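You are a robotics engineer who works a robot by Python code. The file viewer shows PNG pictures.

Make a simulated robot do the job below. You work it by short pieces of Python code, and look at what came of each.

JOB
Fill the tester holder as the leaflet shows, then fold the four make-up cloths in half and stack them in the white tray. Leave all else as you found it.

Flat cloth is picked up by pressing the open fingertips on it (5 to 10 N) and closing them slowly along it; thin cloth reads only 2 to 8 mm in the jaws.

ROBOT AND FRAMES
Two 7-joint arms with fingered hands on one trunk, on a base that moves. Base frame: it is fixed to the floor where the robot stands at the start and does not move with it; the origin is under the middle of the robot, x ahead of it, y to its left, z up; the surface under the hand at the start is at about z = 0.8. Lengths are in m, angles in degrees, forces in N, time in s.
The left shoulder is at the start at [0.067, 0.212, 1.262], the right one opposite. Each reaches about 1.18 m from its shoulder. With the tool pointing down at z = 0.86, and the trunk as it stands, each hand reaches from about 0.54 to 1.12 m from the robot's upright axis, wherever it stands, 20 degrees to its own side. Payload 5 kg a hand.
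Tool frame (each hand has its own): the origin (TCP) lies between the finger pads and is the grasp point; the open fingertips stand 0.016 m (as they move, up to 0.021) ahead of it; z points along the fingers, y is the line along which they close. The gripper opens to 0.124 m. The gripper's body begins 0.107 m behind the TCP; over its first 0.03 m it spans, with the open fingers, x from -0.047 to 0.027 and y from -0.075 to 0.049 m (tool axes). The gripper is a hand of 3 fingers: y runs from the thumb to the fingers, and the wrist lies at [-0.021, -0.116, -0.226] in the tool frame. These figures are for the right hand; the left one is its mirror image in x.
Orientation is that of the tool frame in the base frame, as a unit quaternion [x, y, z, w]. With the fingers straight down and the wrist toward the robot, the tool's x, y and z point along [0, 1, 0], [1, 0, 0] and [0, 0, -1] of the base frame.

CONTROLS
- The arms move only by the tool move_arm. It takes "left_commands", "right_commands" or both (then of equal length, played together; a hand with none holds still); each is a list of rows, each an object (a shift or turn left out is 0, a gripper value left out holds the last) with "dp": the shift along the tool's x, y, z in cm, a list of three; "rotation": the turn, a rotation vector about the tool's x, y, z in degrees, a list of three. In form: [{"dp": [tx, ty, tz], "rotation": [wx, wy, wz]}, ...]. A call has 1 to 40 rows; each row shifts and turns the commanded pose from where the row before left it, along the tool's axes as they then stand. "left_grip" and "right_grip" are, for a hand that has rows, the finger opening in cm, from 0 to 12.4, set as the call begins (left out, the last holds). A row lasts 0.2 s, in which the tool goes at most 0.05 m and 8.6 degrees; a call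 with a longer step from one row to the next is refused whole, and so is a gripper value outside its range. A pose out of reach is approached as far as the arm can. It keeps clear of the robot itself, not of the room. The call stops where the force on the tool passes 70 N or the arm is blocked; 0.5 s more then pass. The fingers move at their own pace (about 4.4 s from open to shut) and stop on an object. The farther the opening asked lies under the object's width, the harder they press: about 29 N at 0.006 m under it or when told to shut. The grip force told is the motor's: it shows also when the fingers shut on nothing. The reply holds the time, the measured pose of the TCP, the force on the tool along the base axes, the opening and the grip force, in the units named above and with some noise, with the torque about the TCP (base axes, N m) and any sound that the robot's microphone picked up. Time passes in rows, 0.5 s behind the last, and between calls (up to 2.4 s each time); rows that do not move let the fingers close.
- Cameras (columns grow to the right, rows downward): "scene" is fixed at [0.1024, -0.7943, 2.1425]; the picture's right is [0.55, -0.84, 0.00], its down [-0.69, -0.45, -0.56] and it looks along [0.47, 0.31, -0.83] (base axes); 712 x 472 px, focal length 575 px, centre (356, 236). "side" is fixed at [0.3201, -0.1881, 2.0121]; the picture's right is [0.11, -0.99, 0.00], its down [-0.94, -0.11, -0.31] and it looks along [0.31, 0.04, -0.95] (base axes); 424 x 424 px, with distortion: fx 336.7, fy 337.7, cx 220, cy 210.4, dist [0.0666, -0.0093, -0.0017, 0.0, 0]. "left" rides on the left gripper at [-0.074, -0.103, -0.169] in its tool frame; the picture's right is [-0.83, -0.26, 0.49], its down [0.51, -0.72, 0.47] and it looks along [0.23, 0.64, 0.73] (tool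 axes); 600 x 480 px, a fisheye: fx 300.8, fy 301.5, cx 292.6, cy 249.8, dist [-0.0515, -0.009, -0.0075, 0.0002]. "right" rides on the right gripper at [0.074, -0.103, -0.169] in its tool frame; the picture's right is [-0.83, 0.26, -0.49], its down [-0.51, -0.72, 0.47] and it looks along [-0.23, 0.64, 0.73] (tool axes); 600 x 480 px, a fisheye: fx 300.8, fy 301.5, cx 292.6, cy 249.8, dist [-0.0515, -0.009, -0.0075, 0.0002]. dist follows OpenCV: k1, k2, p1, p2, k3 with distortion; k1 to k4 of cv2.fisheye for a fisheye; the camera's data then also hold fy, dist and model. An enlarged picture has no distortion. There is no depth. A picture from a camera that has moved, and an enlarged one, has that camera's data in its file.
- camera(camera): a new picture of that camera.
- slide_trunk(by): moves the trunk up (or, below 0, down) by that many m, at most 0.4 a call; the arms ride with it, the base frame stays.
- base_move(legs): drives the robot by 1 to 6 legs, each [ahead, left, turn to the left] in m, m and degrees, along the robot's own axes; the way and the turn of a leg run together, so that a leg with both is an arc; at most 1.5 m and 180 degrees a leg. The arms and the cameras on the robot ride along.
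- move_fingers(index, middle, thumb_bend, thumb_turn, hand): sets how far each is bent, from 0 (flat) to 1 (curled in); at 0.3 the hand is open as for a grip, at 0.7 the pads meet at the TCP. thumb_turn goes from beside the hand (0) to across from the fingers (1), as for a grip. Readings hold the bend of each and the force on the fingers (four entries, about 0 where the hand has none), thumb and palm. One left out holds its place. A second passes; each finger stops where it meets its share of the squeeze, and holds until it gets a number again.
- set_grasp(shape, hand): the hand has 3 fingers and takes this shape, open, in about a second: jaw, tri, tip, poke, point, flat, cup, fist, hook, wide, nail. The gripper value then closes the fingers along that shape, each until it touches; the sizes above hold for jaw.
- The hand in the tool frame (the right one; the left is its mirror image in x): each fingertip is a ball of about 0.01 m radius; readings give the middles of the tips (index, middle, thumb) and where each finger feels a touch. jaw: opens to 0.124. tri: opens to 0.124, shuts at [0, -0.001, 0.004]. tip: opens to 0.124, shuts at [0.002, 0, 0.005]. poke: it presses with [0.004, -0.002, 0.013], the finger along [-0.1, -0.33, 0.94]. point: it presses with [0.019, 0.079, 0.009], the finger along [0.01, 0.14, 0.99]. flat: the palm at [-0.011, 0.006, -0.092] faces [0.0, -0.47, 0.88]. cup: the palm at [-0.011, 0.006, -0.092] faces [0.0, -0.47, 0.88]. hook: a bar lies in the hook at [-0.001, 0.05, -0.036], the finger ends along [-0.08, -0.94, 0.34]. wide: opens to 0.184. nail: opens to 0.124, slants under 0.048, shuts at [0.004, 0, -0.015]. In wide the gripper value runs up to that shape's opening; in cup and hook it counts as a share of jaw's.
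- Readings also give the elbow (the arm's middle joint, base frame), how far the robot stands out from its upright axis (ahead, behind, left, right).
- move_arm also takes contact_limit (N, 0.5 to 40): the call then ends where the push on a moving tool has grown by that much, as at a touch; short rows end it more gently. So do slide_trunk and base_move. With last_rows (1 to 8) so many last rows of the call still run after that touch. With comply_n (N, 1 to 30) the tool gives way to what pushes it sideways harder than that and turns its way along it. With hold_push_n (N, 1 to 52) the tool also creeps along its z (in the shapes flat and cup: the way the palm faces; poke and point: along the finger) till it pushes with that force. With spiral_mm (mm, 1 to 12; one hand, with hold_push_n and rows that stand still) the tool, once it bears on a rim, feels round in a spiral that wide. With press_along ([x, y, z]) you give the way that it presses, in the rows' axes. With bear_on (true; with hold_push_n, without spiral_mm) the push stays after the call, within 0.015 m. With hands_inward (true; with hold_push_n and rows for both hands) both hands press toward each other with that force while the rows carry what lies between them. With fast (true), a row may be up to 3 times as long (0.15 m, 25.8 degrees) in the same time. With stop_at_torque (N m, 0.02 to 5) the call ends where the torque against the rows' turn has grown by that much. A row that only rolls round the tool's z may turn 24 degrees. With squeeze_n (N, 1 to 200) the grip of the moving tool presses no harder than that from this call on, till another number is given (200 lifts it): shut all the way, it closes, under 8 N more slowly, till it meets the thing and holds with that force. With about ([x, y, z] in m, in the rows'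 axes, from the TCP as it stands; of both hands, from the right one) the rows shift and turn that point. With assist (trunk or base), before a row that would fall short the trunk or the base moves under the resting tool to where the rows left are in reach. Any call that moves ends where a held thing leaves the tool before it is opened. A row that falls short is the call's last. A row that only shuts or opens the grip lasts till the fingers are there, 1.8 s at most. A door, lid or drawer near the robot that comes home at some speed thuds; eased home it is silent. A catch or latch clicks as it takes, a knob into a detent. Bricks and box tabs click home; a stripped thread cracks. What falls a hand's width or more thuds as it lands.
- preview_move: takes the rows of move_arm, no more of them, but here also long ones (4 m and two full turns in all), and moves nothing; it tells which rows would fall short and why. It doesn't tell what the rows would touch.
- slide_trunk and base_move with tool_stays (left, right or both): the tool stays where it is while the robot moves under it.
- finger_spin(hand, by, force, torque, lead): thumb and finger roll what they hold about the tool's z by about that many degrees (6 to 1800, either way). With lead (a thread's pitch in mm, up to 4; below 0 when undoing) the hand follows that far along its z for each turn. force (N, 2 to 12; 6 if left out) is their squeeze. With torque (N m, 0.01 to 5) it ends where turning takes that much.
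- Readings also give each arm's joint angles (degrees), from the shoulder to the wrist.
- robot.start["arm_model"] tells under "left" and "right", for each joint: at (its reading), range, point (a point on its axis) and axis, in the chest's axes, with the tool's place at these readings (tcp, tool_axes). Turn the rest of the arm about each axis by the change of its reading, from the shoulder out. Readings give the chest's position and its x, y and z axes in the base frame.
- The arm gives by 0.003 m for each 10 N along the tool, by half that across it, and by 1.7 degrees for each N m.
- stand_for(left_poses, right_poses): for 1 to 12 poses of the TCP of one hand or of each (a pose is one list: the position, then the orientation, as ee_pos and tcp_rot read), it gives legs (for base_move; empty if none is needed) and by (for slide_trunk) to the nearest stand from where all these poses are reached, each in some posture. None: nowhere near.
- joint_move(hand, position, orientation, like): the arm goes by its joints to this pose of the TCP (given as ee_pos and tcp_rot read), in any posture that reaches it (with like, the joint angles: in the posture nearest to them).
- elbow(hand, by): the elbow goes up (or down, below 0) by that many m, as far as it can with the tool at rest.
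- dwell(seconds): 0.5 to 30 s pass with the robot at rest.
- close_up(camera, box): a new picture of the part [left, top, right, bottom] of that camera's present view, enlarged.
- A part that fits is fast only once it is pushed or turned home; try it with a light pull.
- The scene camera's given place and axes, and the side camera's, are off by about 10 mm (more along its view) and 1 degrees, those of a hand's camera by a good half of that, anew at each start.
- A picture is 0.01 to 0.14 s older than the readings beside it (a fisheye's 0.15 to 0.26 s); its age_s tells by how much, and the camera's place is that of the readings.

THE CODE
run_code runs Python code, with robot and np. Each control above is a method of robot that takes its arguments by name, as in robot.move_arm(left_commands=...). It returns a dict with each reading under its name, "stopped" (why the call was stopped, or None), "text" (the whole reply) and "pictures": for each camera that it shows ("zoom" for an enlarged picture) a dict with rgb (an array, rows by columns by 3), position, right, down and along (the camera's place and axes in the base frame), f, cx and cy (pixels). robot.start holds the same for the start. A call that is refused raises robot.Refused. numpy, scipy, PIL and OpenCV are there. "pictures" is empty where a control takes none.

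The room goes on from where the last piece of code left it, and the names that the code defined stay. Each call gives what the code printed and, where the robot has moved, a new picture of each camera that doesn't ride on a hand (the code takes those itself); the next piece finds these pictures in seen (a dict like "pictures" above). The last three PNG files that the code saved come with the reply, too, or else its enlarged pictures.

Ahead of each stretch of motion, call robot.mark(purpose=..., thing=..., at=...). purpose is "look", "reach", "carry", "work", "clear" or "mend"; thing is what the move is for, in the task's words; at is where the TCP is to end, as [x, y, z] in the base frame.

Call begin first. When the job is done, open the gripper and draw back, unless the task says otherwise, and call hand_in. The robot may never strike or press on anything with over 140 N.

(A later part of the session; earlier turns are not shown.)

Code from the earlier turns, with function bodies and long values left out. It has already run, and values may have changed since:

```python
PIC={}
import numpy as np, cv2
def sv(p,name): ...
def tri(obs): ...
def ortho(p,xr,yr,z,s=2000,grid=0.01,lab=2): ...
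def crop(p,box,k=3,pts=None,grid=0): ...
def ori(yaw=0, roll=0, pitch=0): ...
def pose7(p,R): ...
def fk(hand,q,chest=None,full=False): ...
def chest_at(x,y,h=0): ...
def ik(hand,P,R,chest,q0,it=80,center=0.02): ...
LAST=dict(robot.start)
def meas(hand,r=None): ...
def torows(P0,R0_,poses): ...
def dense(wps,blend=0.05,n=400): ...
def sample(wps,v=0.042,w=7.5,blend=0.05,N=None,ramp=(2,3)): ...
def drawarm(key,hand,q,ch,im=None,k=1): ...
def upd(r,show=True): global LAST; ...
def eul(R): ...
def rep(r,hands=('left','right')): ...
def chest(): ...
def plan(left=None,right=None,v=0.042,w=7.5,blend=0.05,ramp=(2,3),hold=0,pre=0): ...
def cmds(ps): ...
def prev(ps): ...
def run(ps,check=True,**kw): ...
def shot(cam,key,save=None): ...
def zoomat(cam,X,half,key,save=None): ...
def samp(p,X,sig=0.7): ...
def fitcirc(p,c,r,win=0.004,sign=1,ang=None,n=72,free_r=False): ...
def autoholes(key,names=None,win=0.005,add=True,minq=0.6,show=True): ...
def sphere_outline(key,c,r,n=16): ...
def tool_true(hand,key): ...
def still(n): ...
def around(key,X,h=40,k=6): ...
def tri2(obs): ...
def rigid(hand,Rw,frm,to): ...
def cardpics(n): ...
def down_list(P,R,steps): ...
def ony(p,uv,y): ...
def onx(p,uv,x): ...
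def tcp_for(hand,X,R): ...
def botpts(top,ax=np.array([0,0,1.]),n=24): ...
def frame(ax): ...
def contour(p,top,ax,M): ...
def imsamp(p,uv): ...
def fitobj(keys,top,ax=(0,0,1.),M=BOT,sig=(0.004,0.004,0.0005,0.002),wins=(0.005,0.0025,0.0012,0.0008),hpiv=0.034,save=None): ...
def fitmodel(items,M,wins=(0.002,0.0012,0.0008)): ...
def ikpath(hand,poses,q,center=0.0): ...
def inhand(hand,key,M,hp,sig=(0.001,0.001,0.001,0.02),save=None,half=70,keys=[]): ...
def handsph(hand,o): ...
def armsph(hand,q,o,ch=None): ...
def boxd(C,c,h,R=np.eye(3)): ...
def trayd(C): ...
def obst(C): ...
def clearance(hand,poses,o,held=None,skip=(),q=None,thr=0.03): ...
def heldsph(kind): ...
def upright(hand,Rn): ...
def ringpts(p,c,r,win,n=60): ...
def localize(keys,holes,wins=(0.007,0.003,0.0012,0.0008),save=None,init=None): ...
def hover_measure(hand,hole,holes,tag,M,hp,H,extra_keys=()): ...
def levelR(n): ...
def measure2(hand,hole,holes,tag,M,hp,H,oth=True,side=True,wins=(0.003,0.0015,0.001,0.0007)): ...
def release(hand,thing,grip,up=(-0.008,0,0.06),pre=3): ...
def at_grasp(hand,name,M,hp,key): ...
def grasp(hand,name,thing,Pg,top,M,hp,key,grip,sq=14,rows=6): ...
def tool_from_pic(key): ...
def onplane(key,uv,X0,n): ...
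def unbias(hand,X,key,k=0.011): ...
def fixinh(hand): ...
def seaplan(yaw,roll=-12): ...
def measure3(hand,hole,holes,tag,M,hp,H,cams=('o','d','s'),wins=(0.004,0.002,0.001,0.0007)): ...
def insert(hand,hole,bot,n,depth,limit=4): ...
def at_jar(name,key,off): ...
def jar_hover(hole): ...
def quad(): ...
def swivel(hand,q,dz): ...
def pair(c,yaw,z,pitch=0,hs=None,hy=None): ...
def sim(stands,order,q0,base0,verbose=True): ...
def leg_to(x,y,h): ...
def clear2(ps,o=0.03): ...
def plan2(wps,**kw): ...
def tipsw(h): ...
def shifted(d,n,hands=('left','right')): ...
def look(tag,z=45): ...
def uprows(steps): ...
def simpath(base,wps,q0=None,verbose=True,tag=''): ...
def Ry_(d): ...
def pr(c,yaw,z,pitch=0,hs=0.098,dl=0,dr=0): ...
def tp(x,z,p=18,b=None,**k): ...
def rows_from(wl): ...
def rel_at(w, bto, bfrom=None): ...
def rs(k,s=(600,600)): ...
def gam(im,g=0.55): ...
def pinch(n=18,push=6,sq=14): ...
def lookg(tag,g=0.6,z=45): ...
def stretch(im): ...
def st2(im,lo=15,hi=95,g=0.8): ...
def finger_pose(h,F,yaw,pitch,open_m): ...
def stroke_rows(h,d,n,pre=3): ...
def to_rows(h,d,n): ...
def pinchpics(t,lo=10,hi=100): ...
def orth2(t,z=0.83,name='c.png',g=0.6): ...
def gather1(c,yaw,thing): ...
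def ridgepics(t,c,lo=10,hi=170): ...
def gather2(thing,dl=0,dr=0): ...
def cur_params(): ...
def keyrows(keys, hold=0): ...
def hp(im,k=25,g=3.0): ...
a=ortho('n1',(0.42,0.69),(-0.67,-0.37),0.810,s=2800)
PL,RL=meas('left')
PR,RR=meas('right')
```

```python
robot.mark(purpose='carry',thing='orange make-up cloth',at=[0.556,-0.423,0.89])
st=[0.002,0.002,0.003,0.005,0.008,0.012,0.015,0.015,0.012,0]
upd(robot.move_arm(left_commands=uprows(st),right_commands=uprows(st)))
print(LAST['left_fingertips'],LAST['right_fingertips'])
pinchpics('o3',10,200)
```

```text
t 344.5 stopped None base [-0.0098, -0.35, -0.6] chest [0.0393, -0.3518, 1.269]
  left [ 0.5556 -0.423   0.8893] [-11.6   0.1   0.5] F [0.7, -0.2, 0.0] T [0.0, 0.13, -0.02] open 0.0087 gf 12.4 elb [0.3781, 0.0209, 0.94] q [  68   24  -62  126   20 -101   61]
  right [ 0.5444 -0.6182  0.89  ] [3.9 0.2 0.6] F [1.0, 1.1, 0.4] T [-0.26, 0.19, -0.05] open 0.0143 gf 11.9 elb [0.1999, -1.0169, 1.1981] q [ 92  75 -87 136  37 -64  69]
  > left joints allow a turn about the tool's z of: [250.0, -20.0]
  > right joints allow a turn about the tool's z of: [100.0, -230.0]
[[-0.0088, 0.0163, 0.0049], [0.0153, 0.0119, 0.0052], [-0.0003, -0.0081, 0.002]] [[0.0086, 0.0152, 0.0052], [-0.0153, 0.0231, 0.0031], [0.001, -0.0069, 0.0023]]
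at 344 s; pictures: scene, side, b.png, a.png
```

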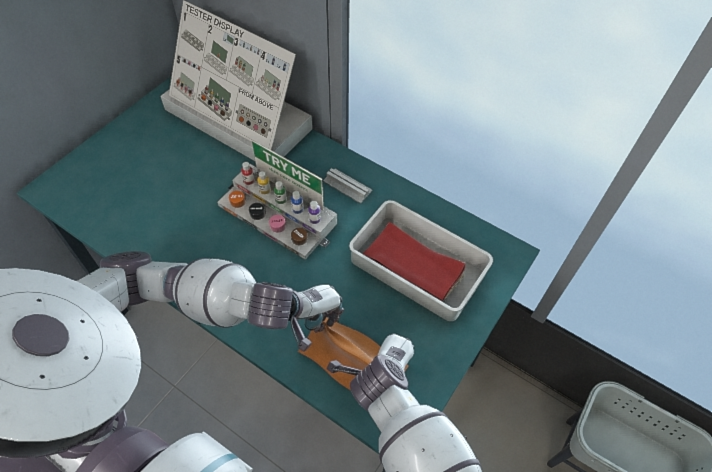

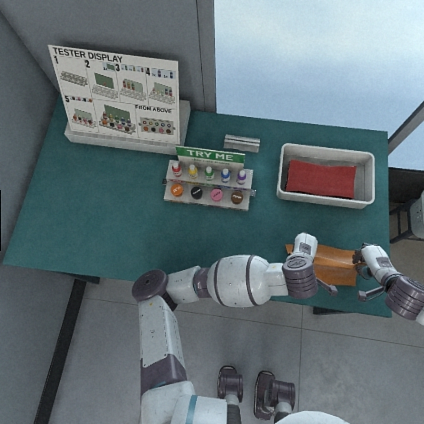

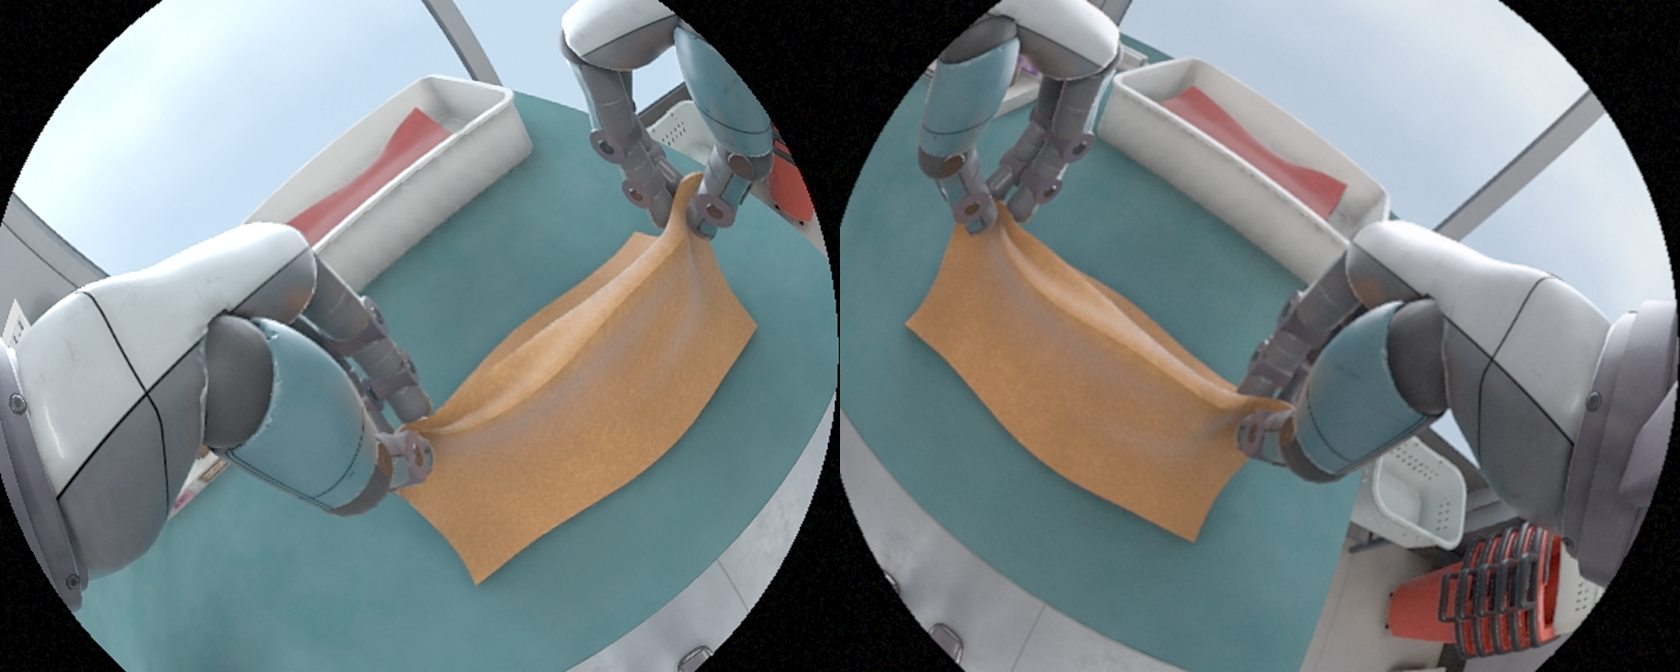

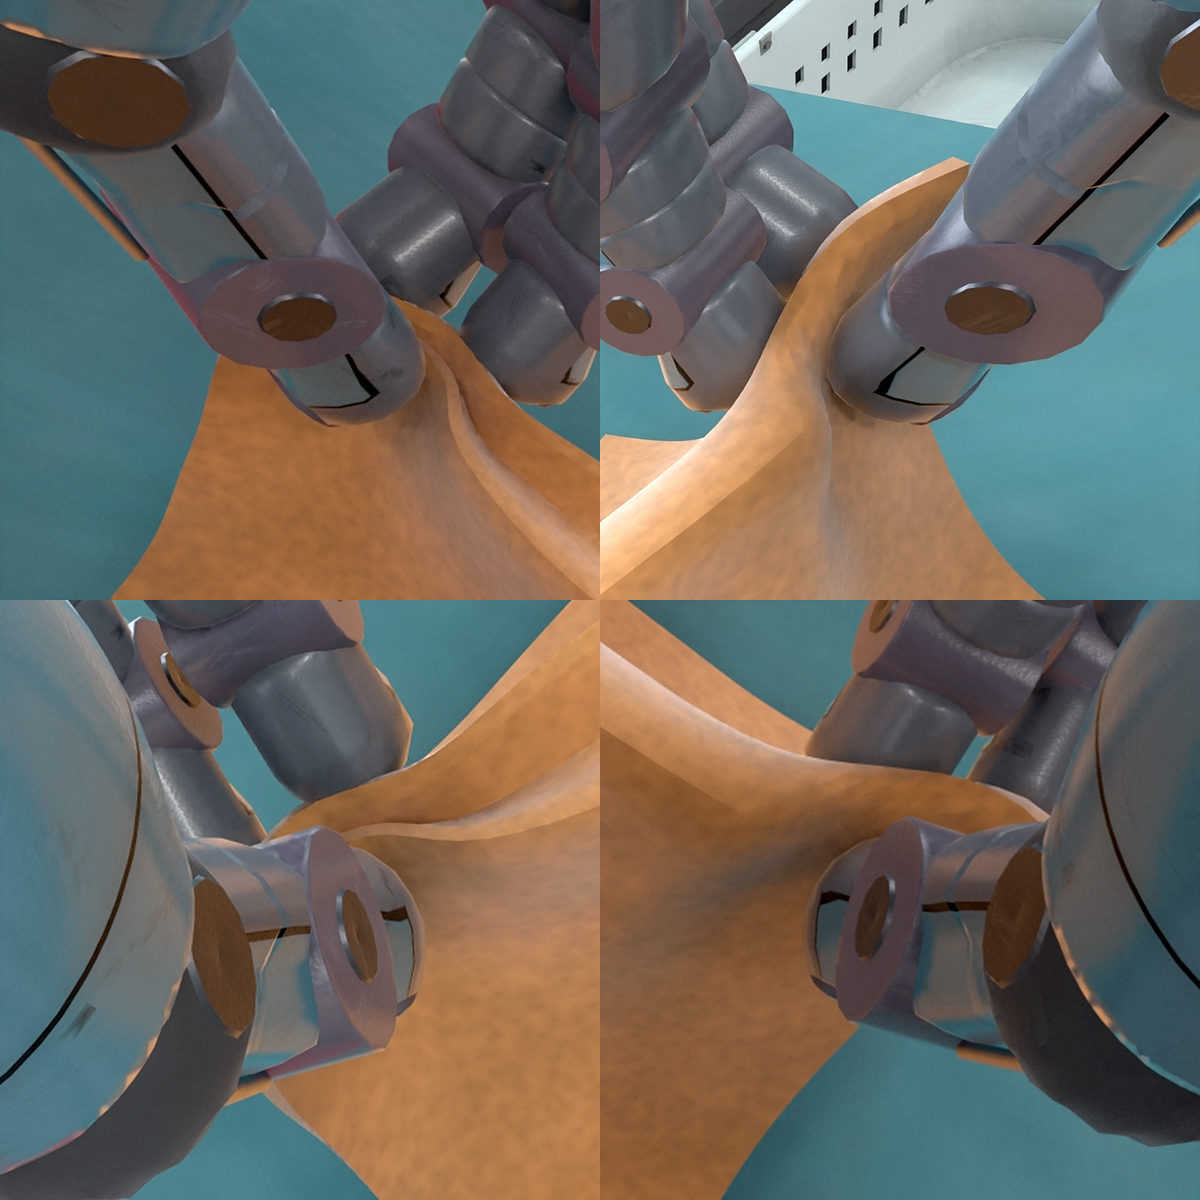

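```python
zoomat('side',np.array([0.865,-0.505,0.86]),50,'s1'); zoomat('scene',np.array([0.865,-0.505,0.86]),66,'s2')
print(PIC['s1']['rgb'].shape,PIC['s2']['rgb'].shape)
sv(crop('s1',[0,0,424,424],2),'a.png'); sv(crop('s2',[0,0,712,472],2),'b.png')
```

```text
(424, 424, 3) (472, 712, 3)
at 344 s; pictures: a.png, b.png
```

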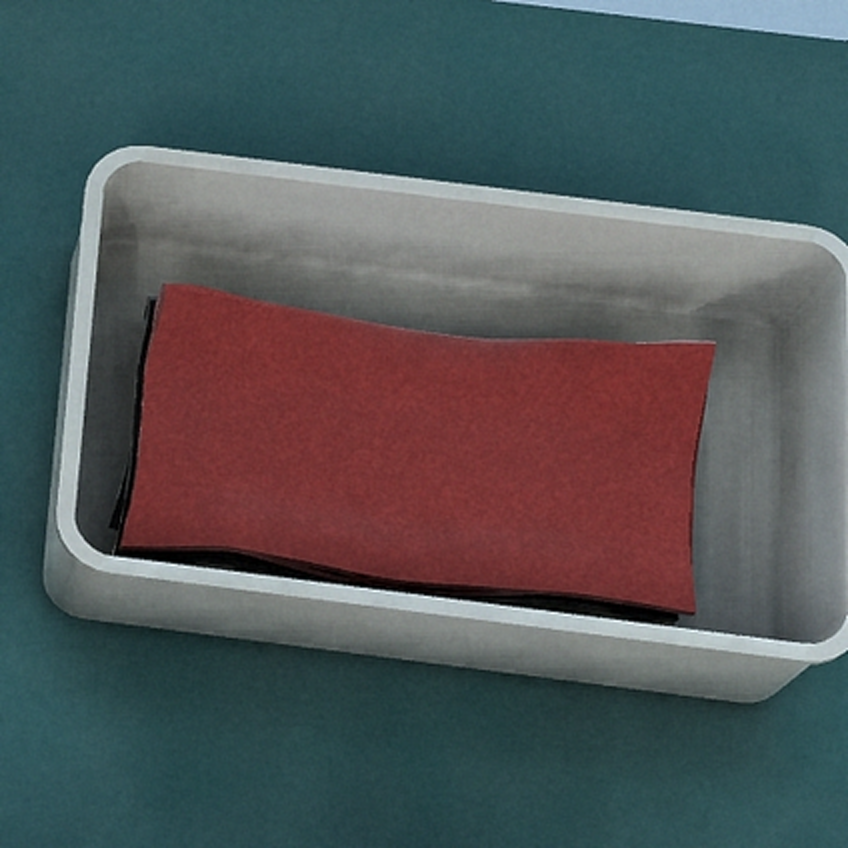

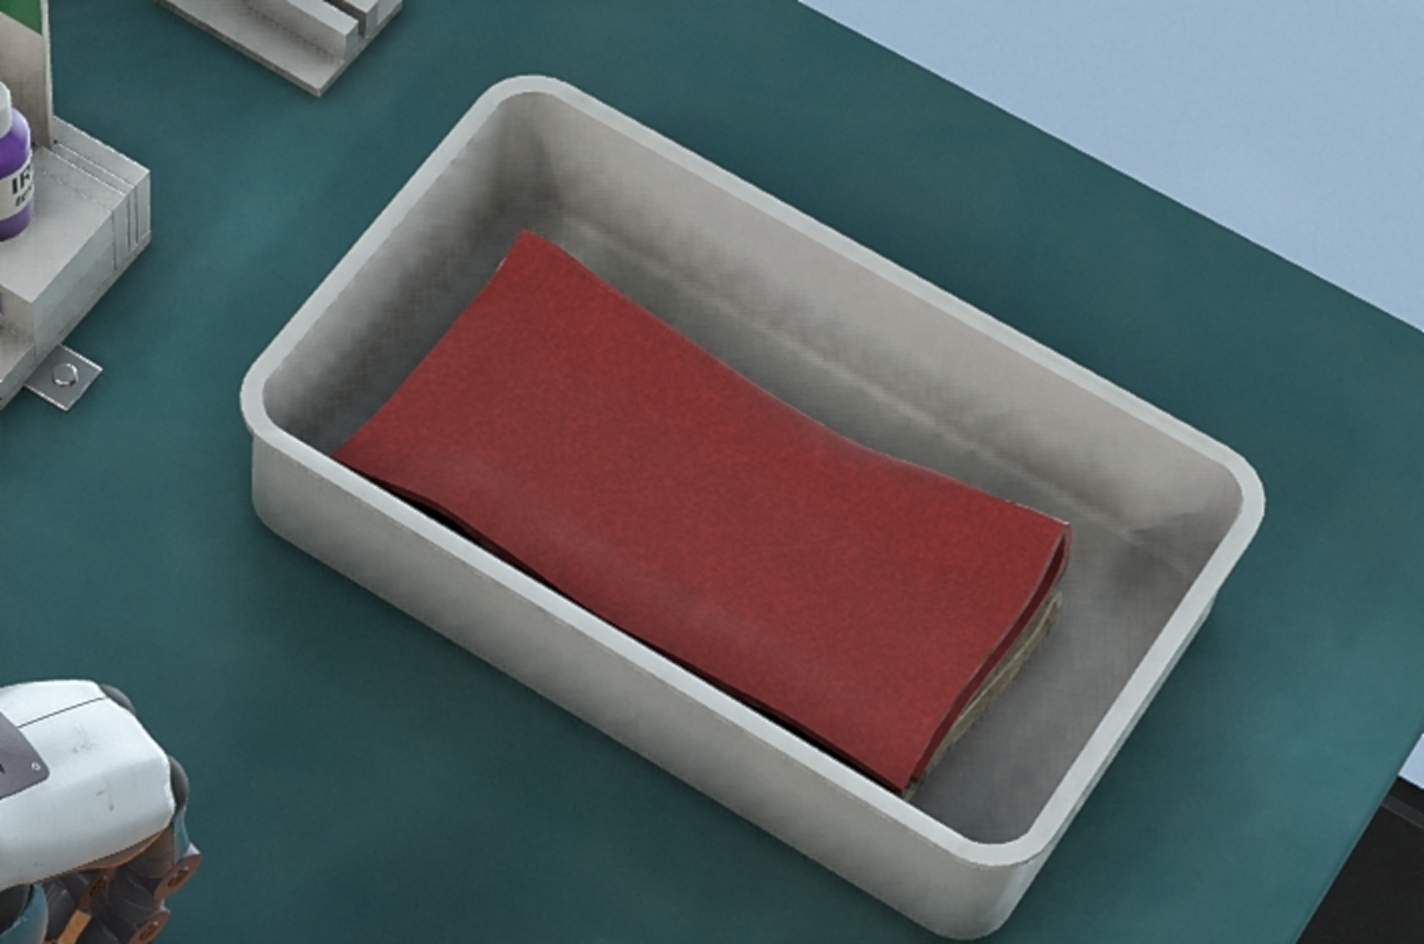

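```python
for nm,a,b in(('FL',(163,284),(523,229)),('FR',(716,342),(1069,522)),('NR',(695,612),(904,790)),('NL',(121,549),(332,457))):
    print(nm,tri([('s1',(a[0]/2,a[1]/2)),('s2',(b[0]/2,b[1]/2))]))
```

```text
FL [ 0.9241 -0.3865  0.8571]
FR [ 0.9166 -0.6245  0.8686]
NR [ 0.8002 -0.6236  0.843 ]
NL [ 0.8034 -0.377   0.842 ]
at 344 s; pictures: none, as the robot has not moved
```

```python
print(np.round(cur_params(),4))
TY=-0.505; hs=0.0975; dl=0.001
robot.mark(purpose='carry',thing='orange make-up cloth',at=[0.887,-0.408,0.884])
keys=[(5,0.572,-0.518,0.948,-3.3,1,hs,0),(10,0.68,TY+0.002,0.962,-1.5,11,hs,dl),(13,0.752,TY+0.003,0.946,-1.5,17,hs,dl),(16,0.80,TY+0.002,0.927,-1.5,18,hs,dl),(20,0.838,TY,0.897,-1.5,17,hs,dl),(24,0.867,TY,0.885,-1.5,15,hs,dl),(27,0.884,TY,0.884,-1.5,12,hs,dl)]
ps=keyrows(keys,1)
clear2(ps,0.005)
r=run(ps)
print(LAST['left_fingertips'],LAST['right_fingertips'])
lookg('o4',0.9); orth2('o4',0.85,g=0.9)
```

```text
[ 0.55   -0.5206  0.8896 -3.8598  0.5711  0.0978 -0.001 ]
{'wall': 0.537, 'arms': 0.037, 'err': 0.0, 'lim': 7.692} {('l', 'tray'): (0.027, 'hand', 16), ('r', 'tray'): (0.025, 'hand', 17)} L [ 86   9 -53  66  37 -81  33] R [101  40 -83  74  69 -62  30]
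preview 28 rows: every row is in reach
t 350.3 stopped None base [-0.0098, -0.35, -0.6] chest [0.0391, -0.3517, 1.2693]
  left [ 0.8874 -0.4085  0.8848] [-9.4 -1.9 11.8] F [0.7, -0.2, -0.1] T [0.0, 0.12, -0.03] open 0.0083 gf 11.8 elb [0.486, -0.097, 1.046] q [ 86   9 -52  66  37 -82  33]
  right [ 0.8807 -0.602   0.8849] [ 6.5  1.6 11.9] F [0.6, 1.1, 0.6] T [-0.3, 0.14, -0.02] open 0.0141 gf 12.6 elb [0.43, -0.85, 1.1711] q [101  40 -83  74  69 -62  30]
  > left joints allow a turn about the tool's z of: [80.0, -80.0]
  > right joints allow a turn about the tool's z of: [100.0, -80.0]
[[-0.0091, 0.016, 0.0042], [0.0149, 0.0111, 0.0041], [0.0002, -0.0079, 0.0034]] [[0.0091, 0.0148, 0.0039], [-0.0153, 0.0231, 0.0031], [0.001, -0.0069, 0.0023]]
at 350 s; pictures: scene, side, b.png, a.png, c.png
```

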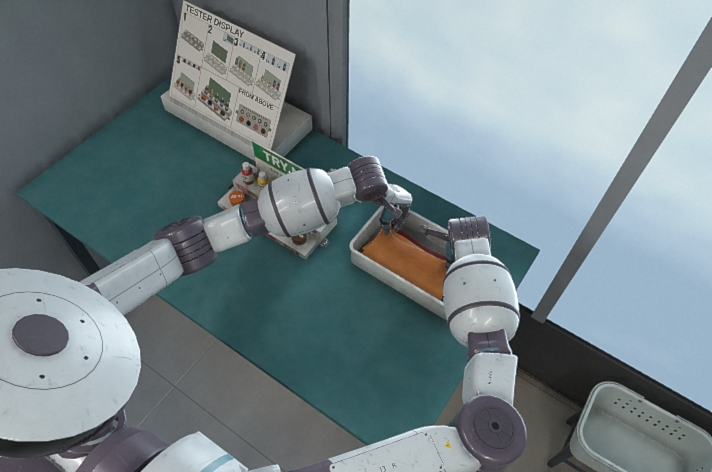

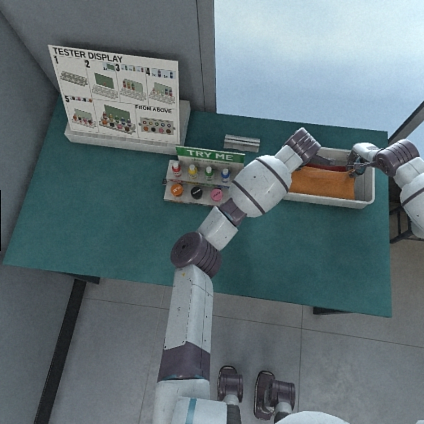

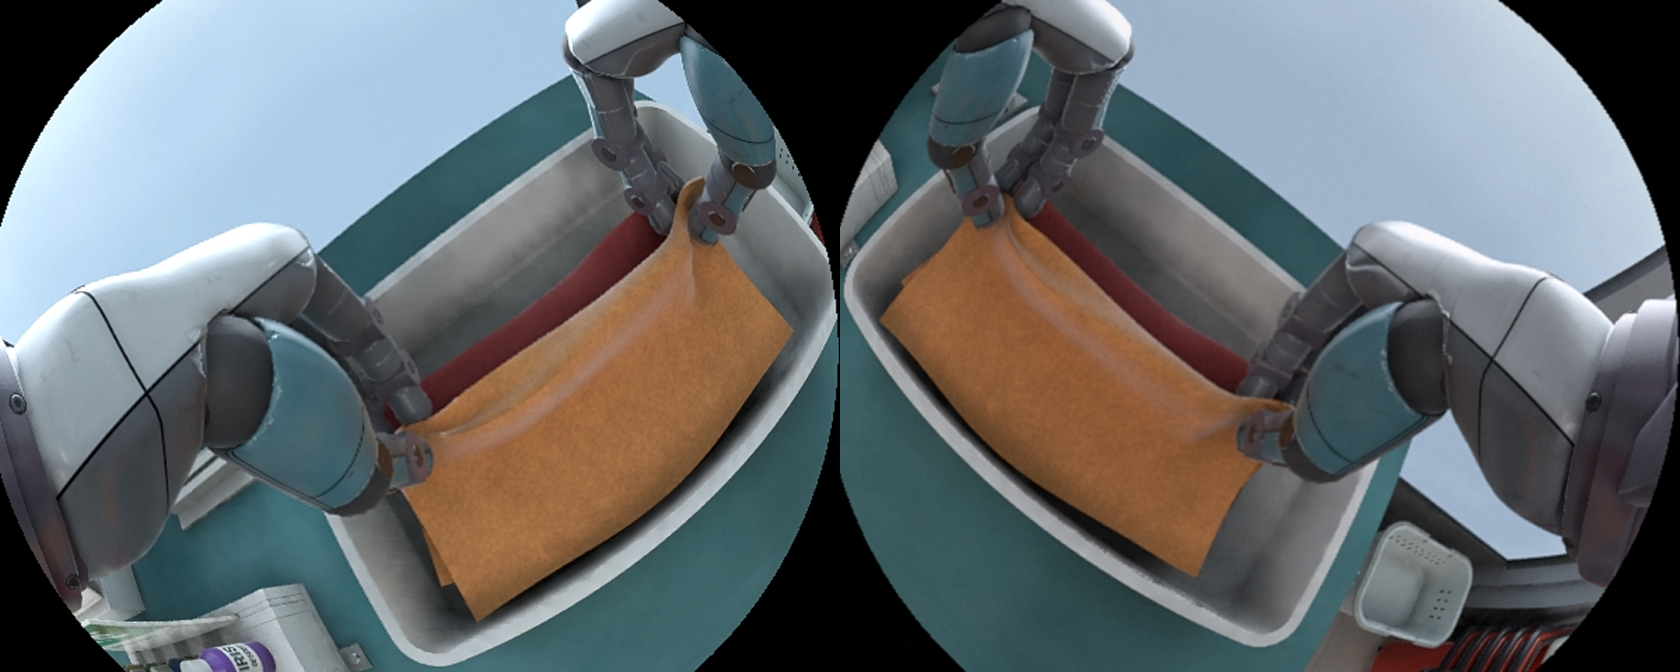

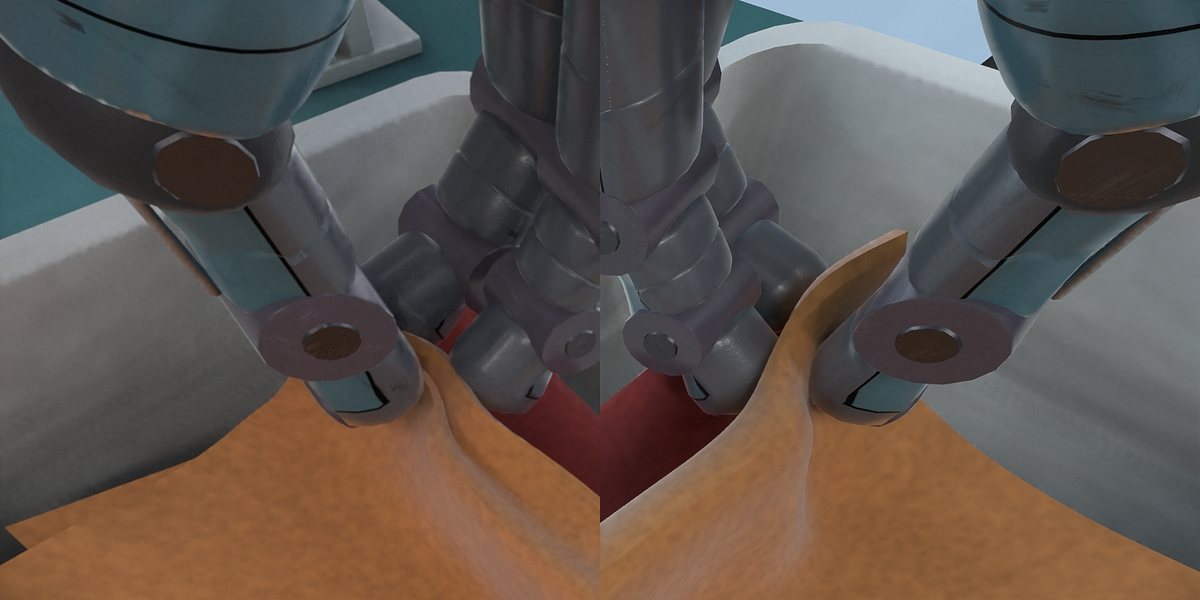

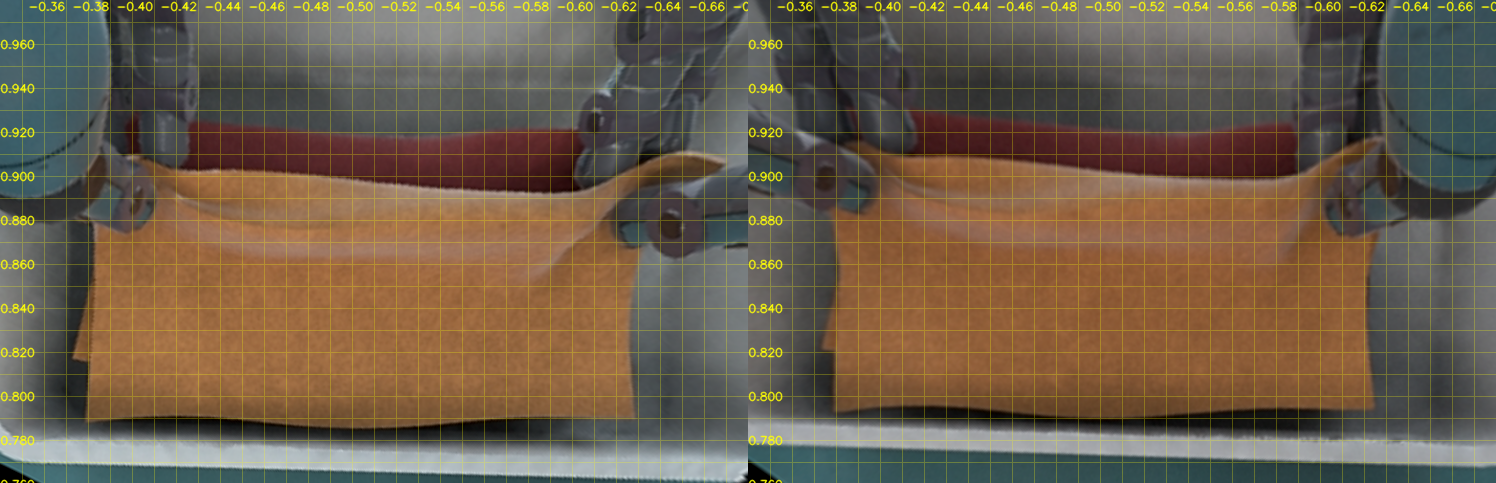

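```python
robot.mark(purpose='work',thing='orange make-up cloth',at=[0.893,-0.408,0.912])
ps=keyrows([(6,0.887,TY,0.911,-1.5,25,hs,0.003)],2)
clear2(ps,0.005)
r=run(ps)
lookg('o5',0.9); orth2('o5',0.85,g=0.9)
```

```text
{'wall': 0.657, 'arms': 0.036, 'err': 0.0, 'lim': 26.033} {('l', 'tray'): (0.03, 'hand', 0), ('r', 'tray'): (0.033, 'hand', 0)} L [ 93   3 -50  50  45 -89  26] R [105  34 -82  61  80 -75  21]
preview 8 rows: every row is in reach
t 352.1 stopped None base [-0.0098, -0.35, -0.6] chest [0.0393, -0.3518, 1.269]
  left [ 0.8924 -0.4079  0.9112] [-9.  -3.3 24.8] F [0.9, -0.3, 0.0] T [-0.01, 0.14, -0.03] open 0.0083 gf 12.0 elb [0.5112, -0.147, 1.0989] q [ 93   3 -49  50  44 -89  25]
  right [ 0.8822 -0.6022  0.9102] [ 5.8  3.1 24.5] F [0.9, 1.1, 0.6] T [-0.29, 0.15, 0.01] open 0.0141 gf 12.0 elb [0.4649, -0.8039, 1.1899] q [105  34 -83  61  80 -74  22]
  > left_mean force: [0.65, -0.55, -0.15]
  > right_mean force: [0.8, 1.17, 0.65]
  > left joints allow a turn about the tool's z of: [50.0, -60.0]
  > right joints allow a turn about the tool's z of: [80.0, -60.0]
at 352 s; pictures: scene, side, b.png, a.png, c.png
```

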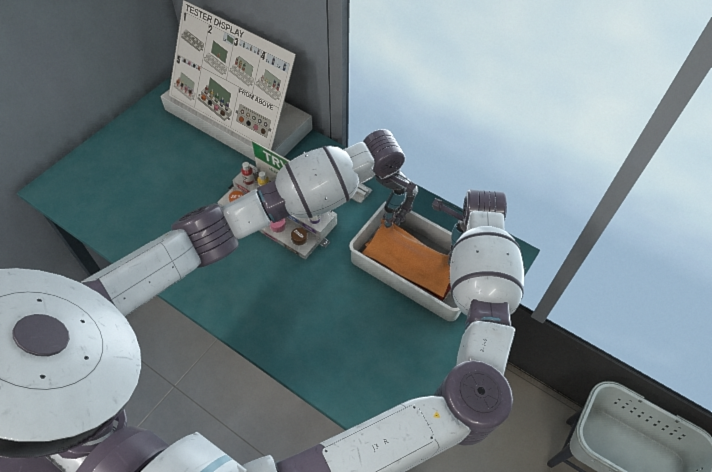

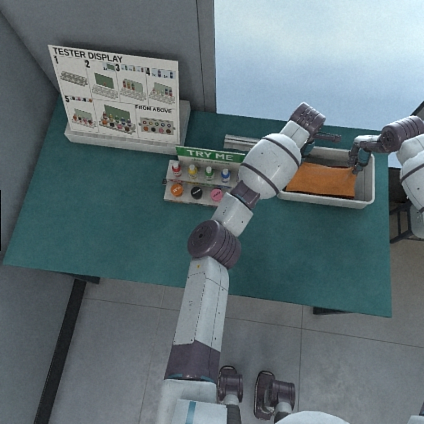

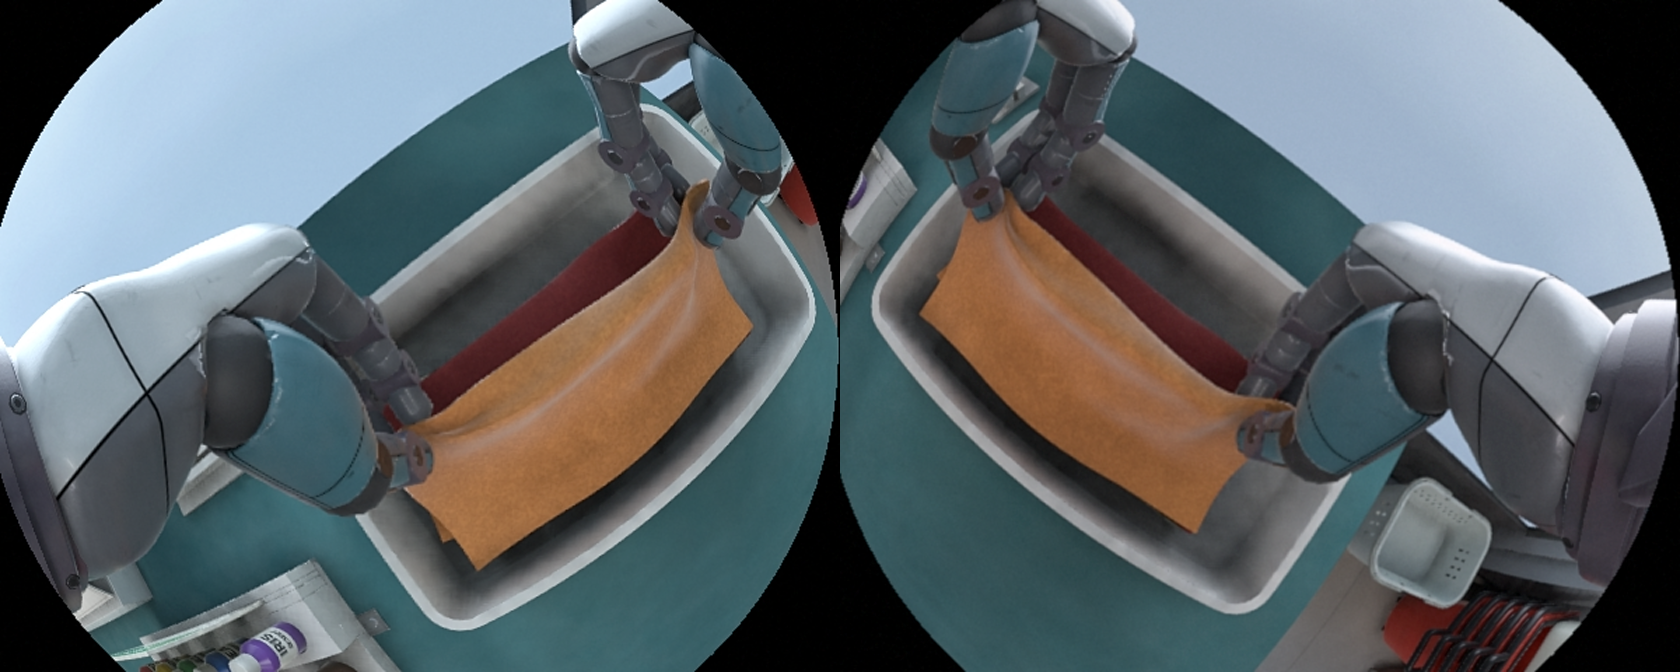

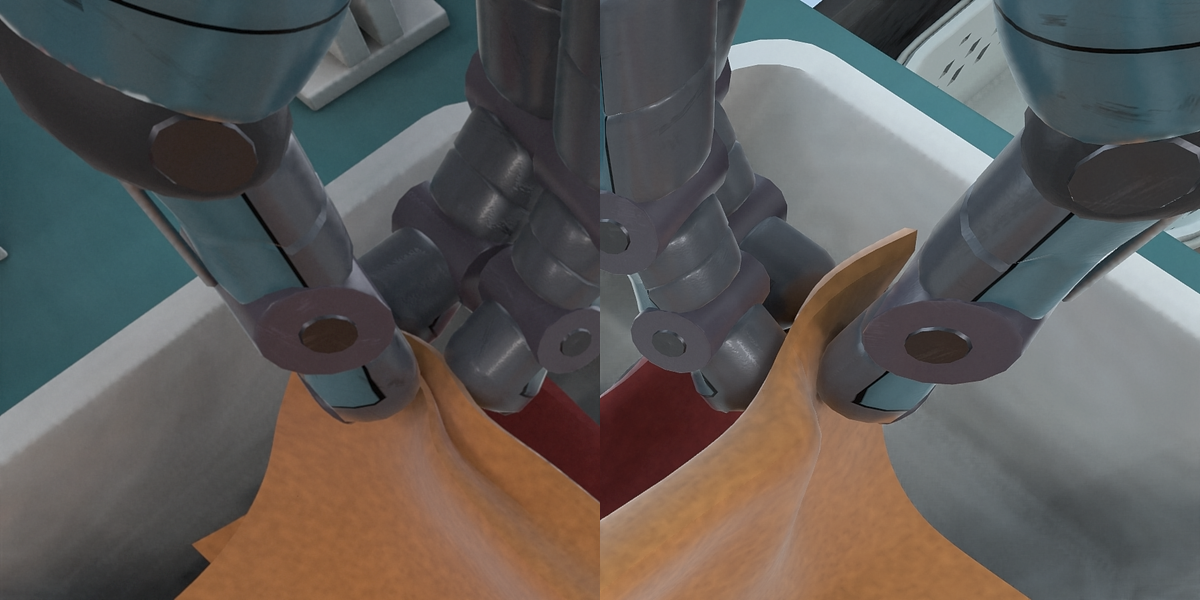

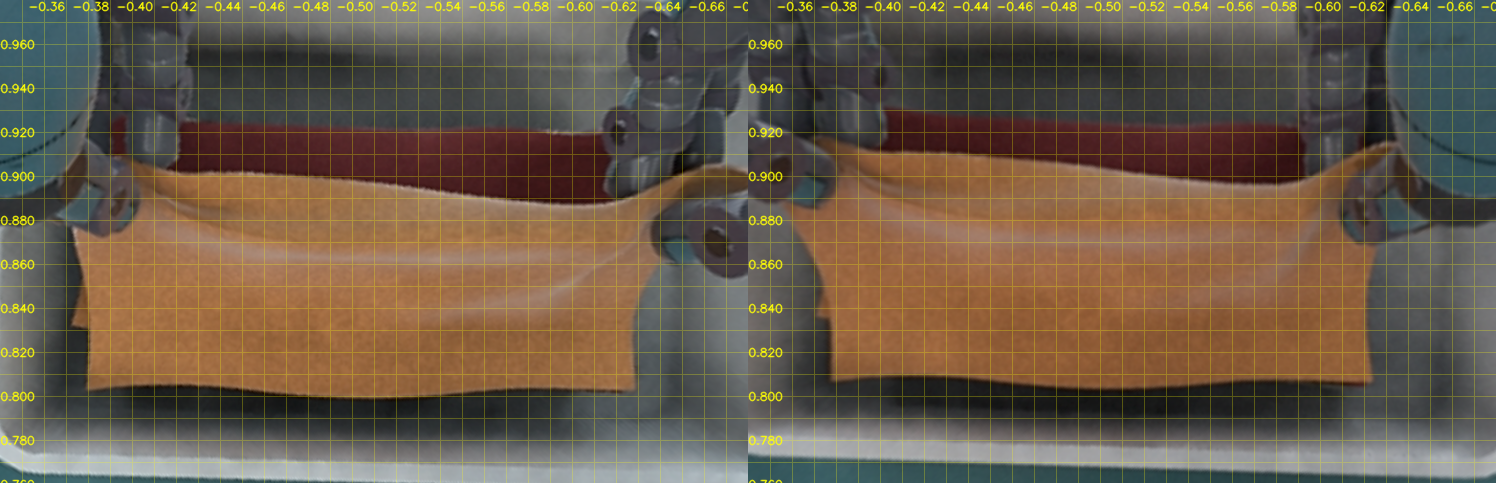

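```python
xr=(0.44,0.68); yr=(-0.67,-0.37)
sv(np.vstack([np.hstack([ortho('Lo2',xr,yr,0.810,s=2400),ortho('Ro2',xr,yr,0.810,s=2400)]),np.hstack([ortho('Lo3',xr,yr,0.810,s=2400),ortho('Ro3',xr,yr,0.810,s=2400)])]),'a.png')
zoomat('side',np.array([0.85,-0.505,0.87]),48,'s3'); zoomat('scene',np.array([0.85,-0.55,0.87]),50,'s4')
sv(np.hstack([rs('s3',(750,750)),rs('s4',(1130,750))]),'b.png')
```

```text
at 352 s; pictures: a.png, b.png
```

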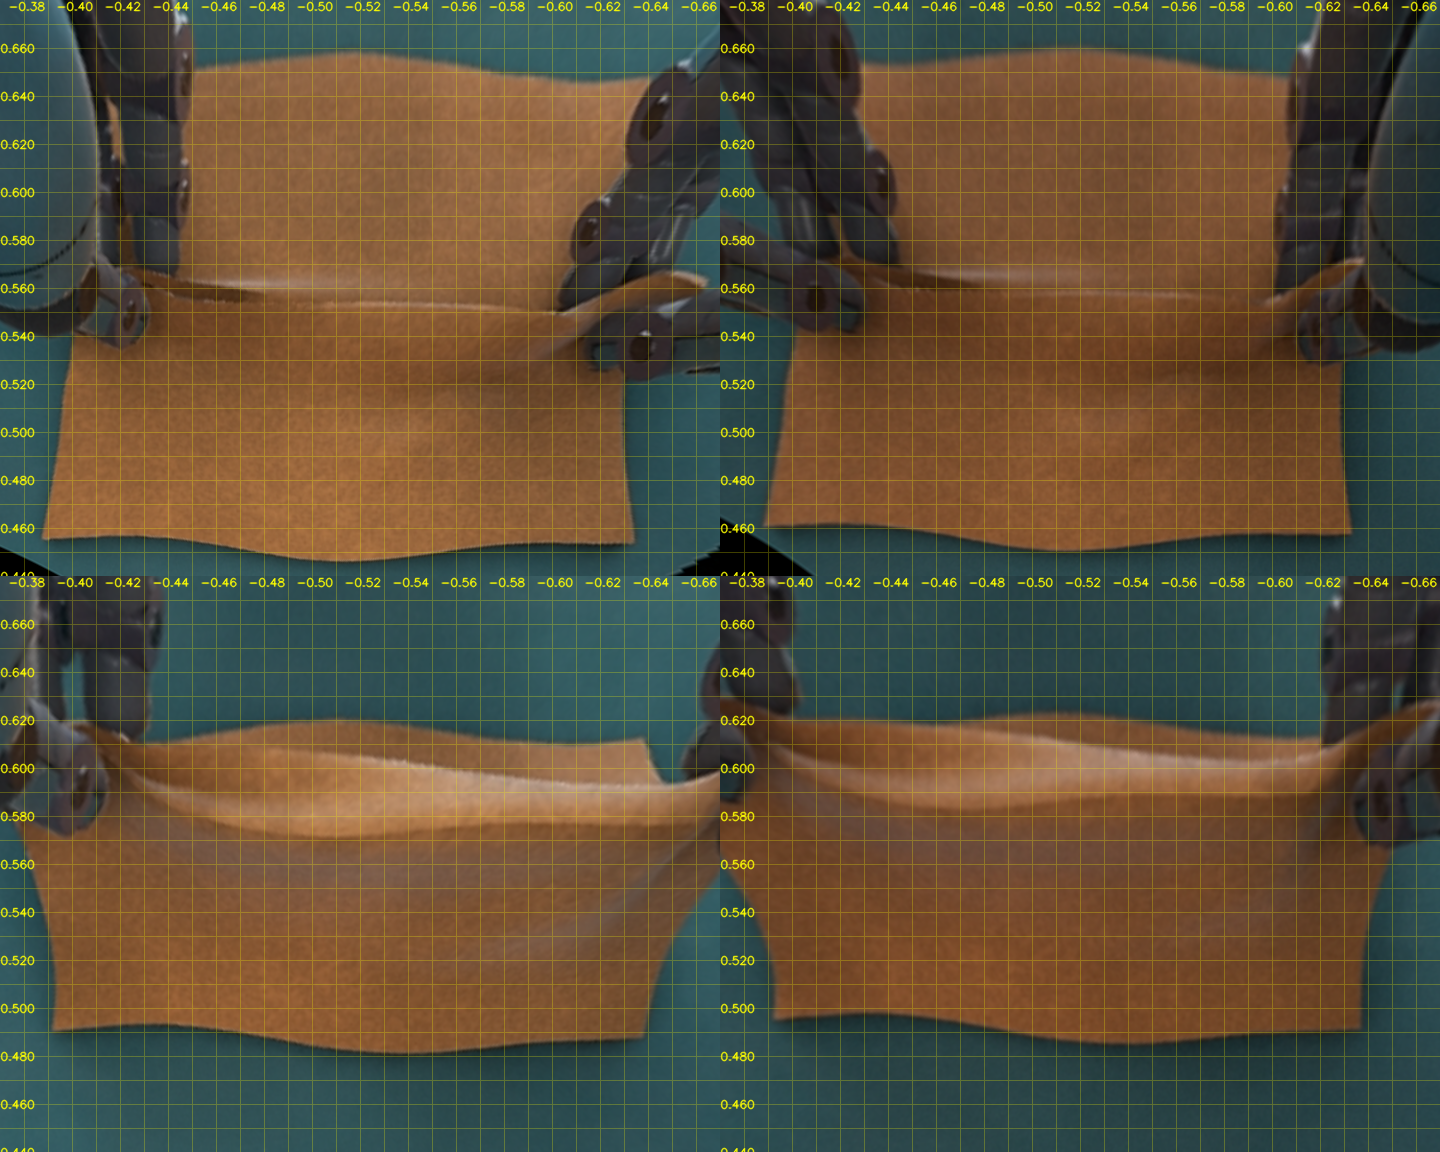

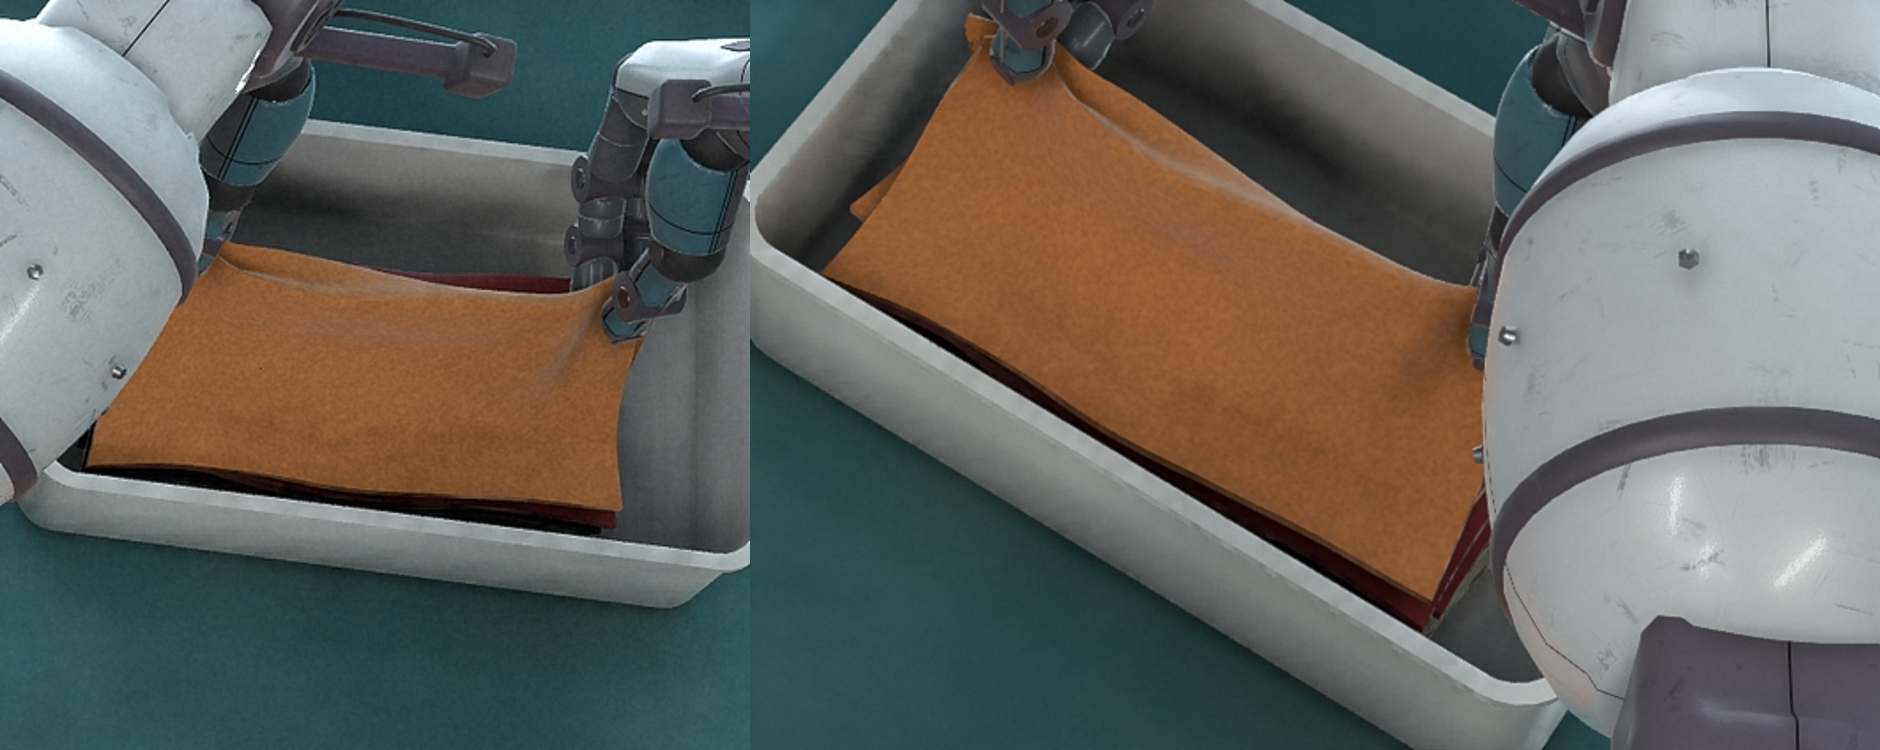

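```python
robot.mark(purpose='carry',thing='orange make-up cloth',at=[0.90,-0.408,0.886])
ps=keyrows([(5,0.895,TY,0.886,-1.5,12,hs,0.002)],0)
r=run(ps)
robot.mark(purpose='clear',thing='orange make-up cloth',at=[0.89,-0.41,0.955])
K=dict(hs=hs,dl=0.002,dr=-0.002)
seq=[(0.896,0.885,10),(0.898,0.885,7),(0.901,0.884,4),(0.906,0.884,0),(0.912,0.884,-4),(0.918,0.885,-8),(0.923,0.890,-10),(0.924,0.903,-10),(0.918,0.925,-8),(0.905,0.945,-5),(0.89,0.955,-3),(0.89,0.955,-3)]
ps=rows_from([tp(*s,**K) for s in seq])
r=run(ps,left_grip=2.2,right_grip=2.6)
lookg('o6',0.9); orth2('o6',0.855,g=0.9)
zoomat('left',np.array([0.86,-0.42,0.855]),80,'n1'); zoomat('right',np.array([0.86,-0.59,0.855]),80,'n2')
sv(np.hstack([rs('n1',(800,800)),rs('n2',(800,800))]),'a.png')
```

```text
preview 5 rows: every row is in reach
t 353.6 stopped None base [-0.0098, -0.35, -0.6] chest [0.0395, -0.3518, 1.2691]
  left [ 0.8998 -0.4076  0.8855] [-9.2 -1.3 11.7] F [0.9, -0.2, 0.0] T [-0.05, 0.16, -0.04] open 0.0085 gf 12.1 elb [0.491, -0.1031, 1.056] q [ 87   8 -53  63  38 -80  32]
  right [ 0.89   -0.6028  0.8864] [ 6.4  1.6 11.9] F [1.1, 0.9, 0.8] T [-0.23, 0.21, 0.0] open 0.0141 gf 12.5 elb [0.4361, -0.8431, 1.175] q [102  39 -84  72  70 -62  30]
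  > left joints allow a turn about the tool's z of: [70.0, -80.0]
  > right joints allow a turn about the tool's z of: [100.0, -80.0]
preview 12 rows: every row is in reach
t 356.5 stopped None base [-0.0098, -0.35, -0.6] chest [0.0396, -0.3517, 1.2681]
  left [ 0.8946 -0.4076  0.9556] [-9.3  0.2 -2.9] F [0.5, 0.2, 0.2] T [-0.04, 0.1, -0.02] open 0.024 gf 0.0 elb [0.482, -0.0581, 1.0469] q [ 86  14 -53  80  29 -79  39]
  right [ 0.8856 -0.6031  0.955 ] [ 6.4 -0.1 -3. ] F [1.0, 0.8, 0.6] T [-0.26, 0.19, -0.05] open 0.0281 gf 0.1 elb [0.3991, -0.892, 1.1941] q [104  47 -83  88  57 -56  42]
  > left joints allow a turn about the tool's z of: [110.0, -80.0]
  > right joints allow a turn about the tool's z of: [160.0, -120.0]
at 357 s; pictures: scene, side, b.png, c.png, a.png
```

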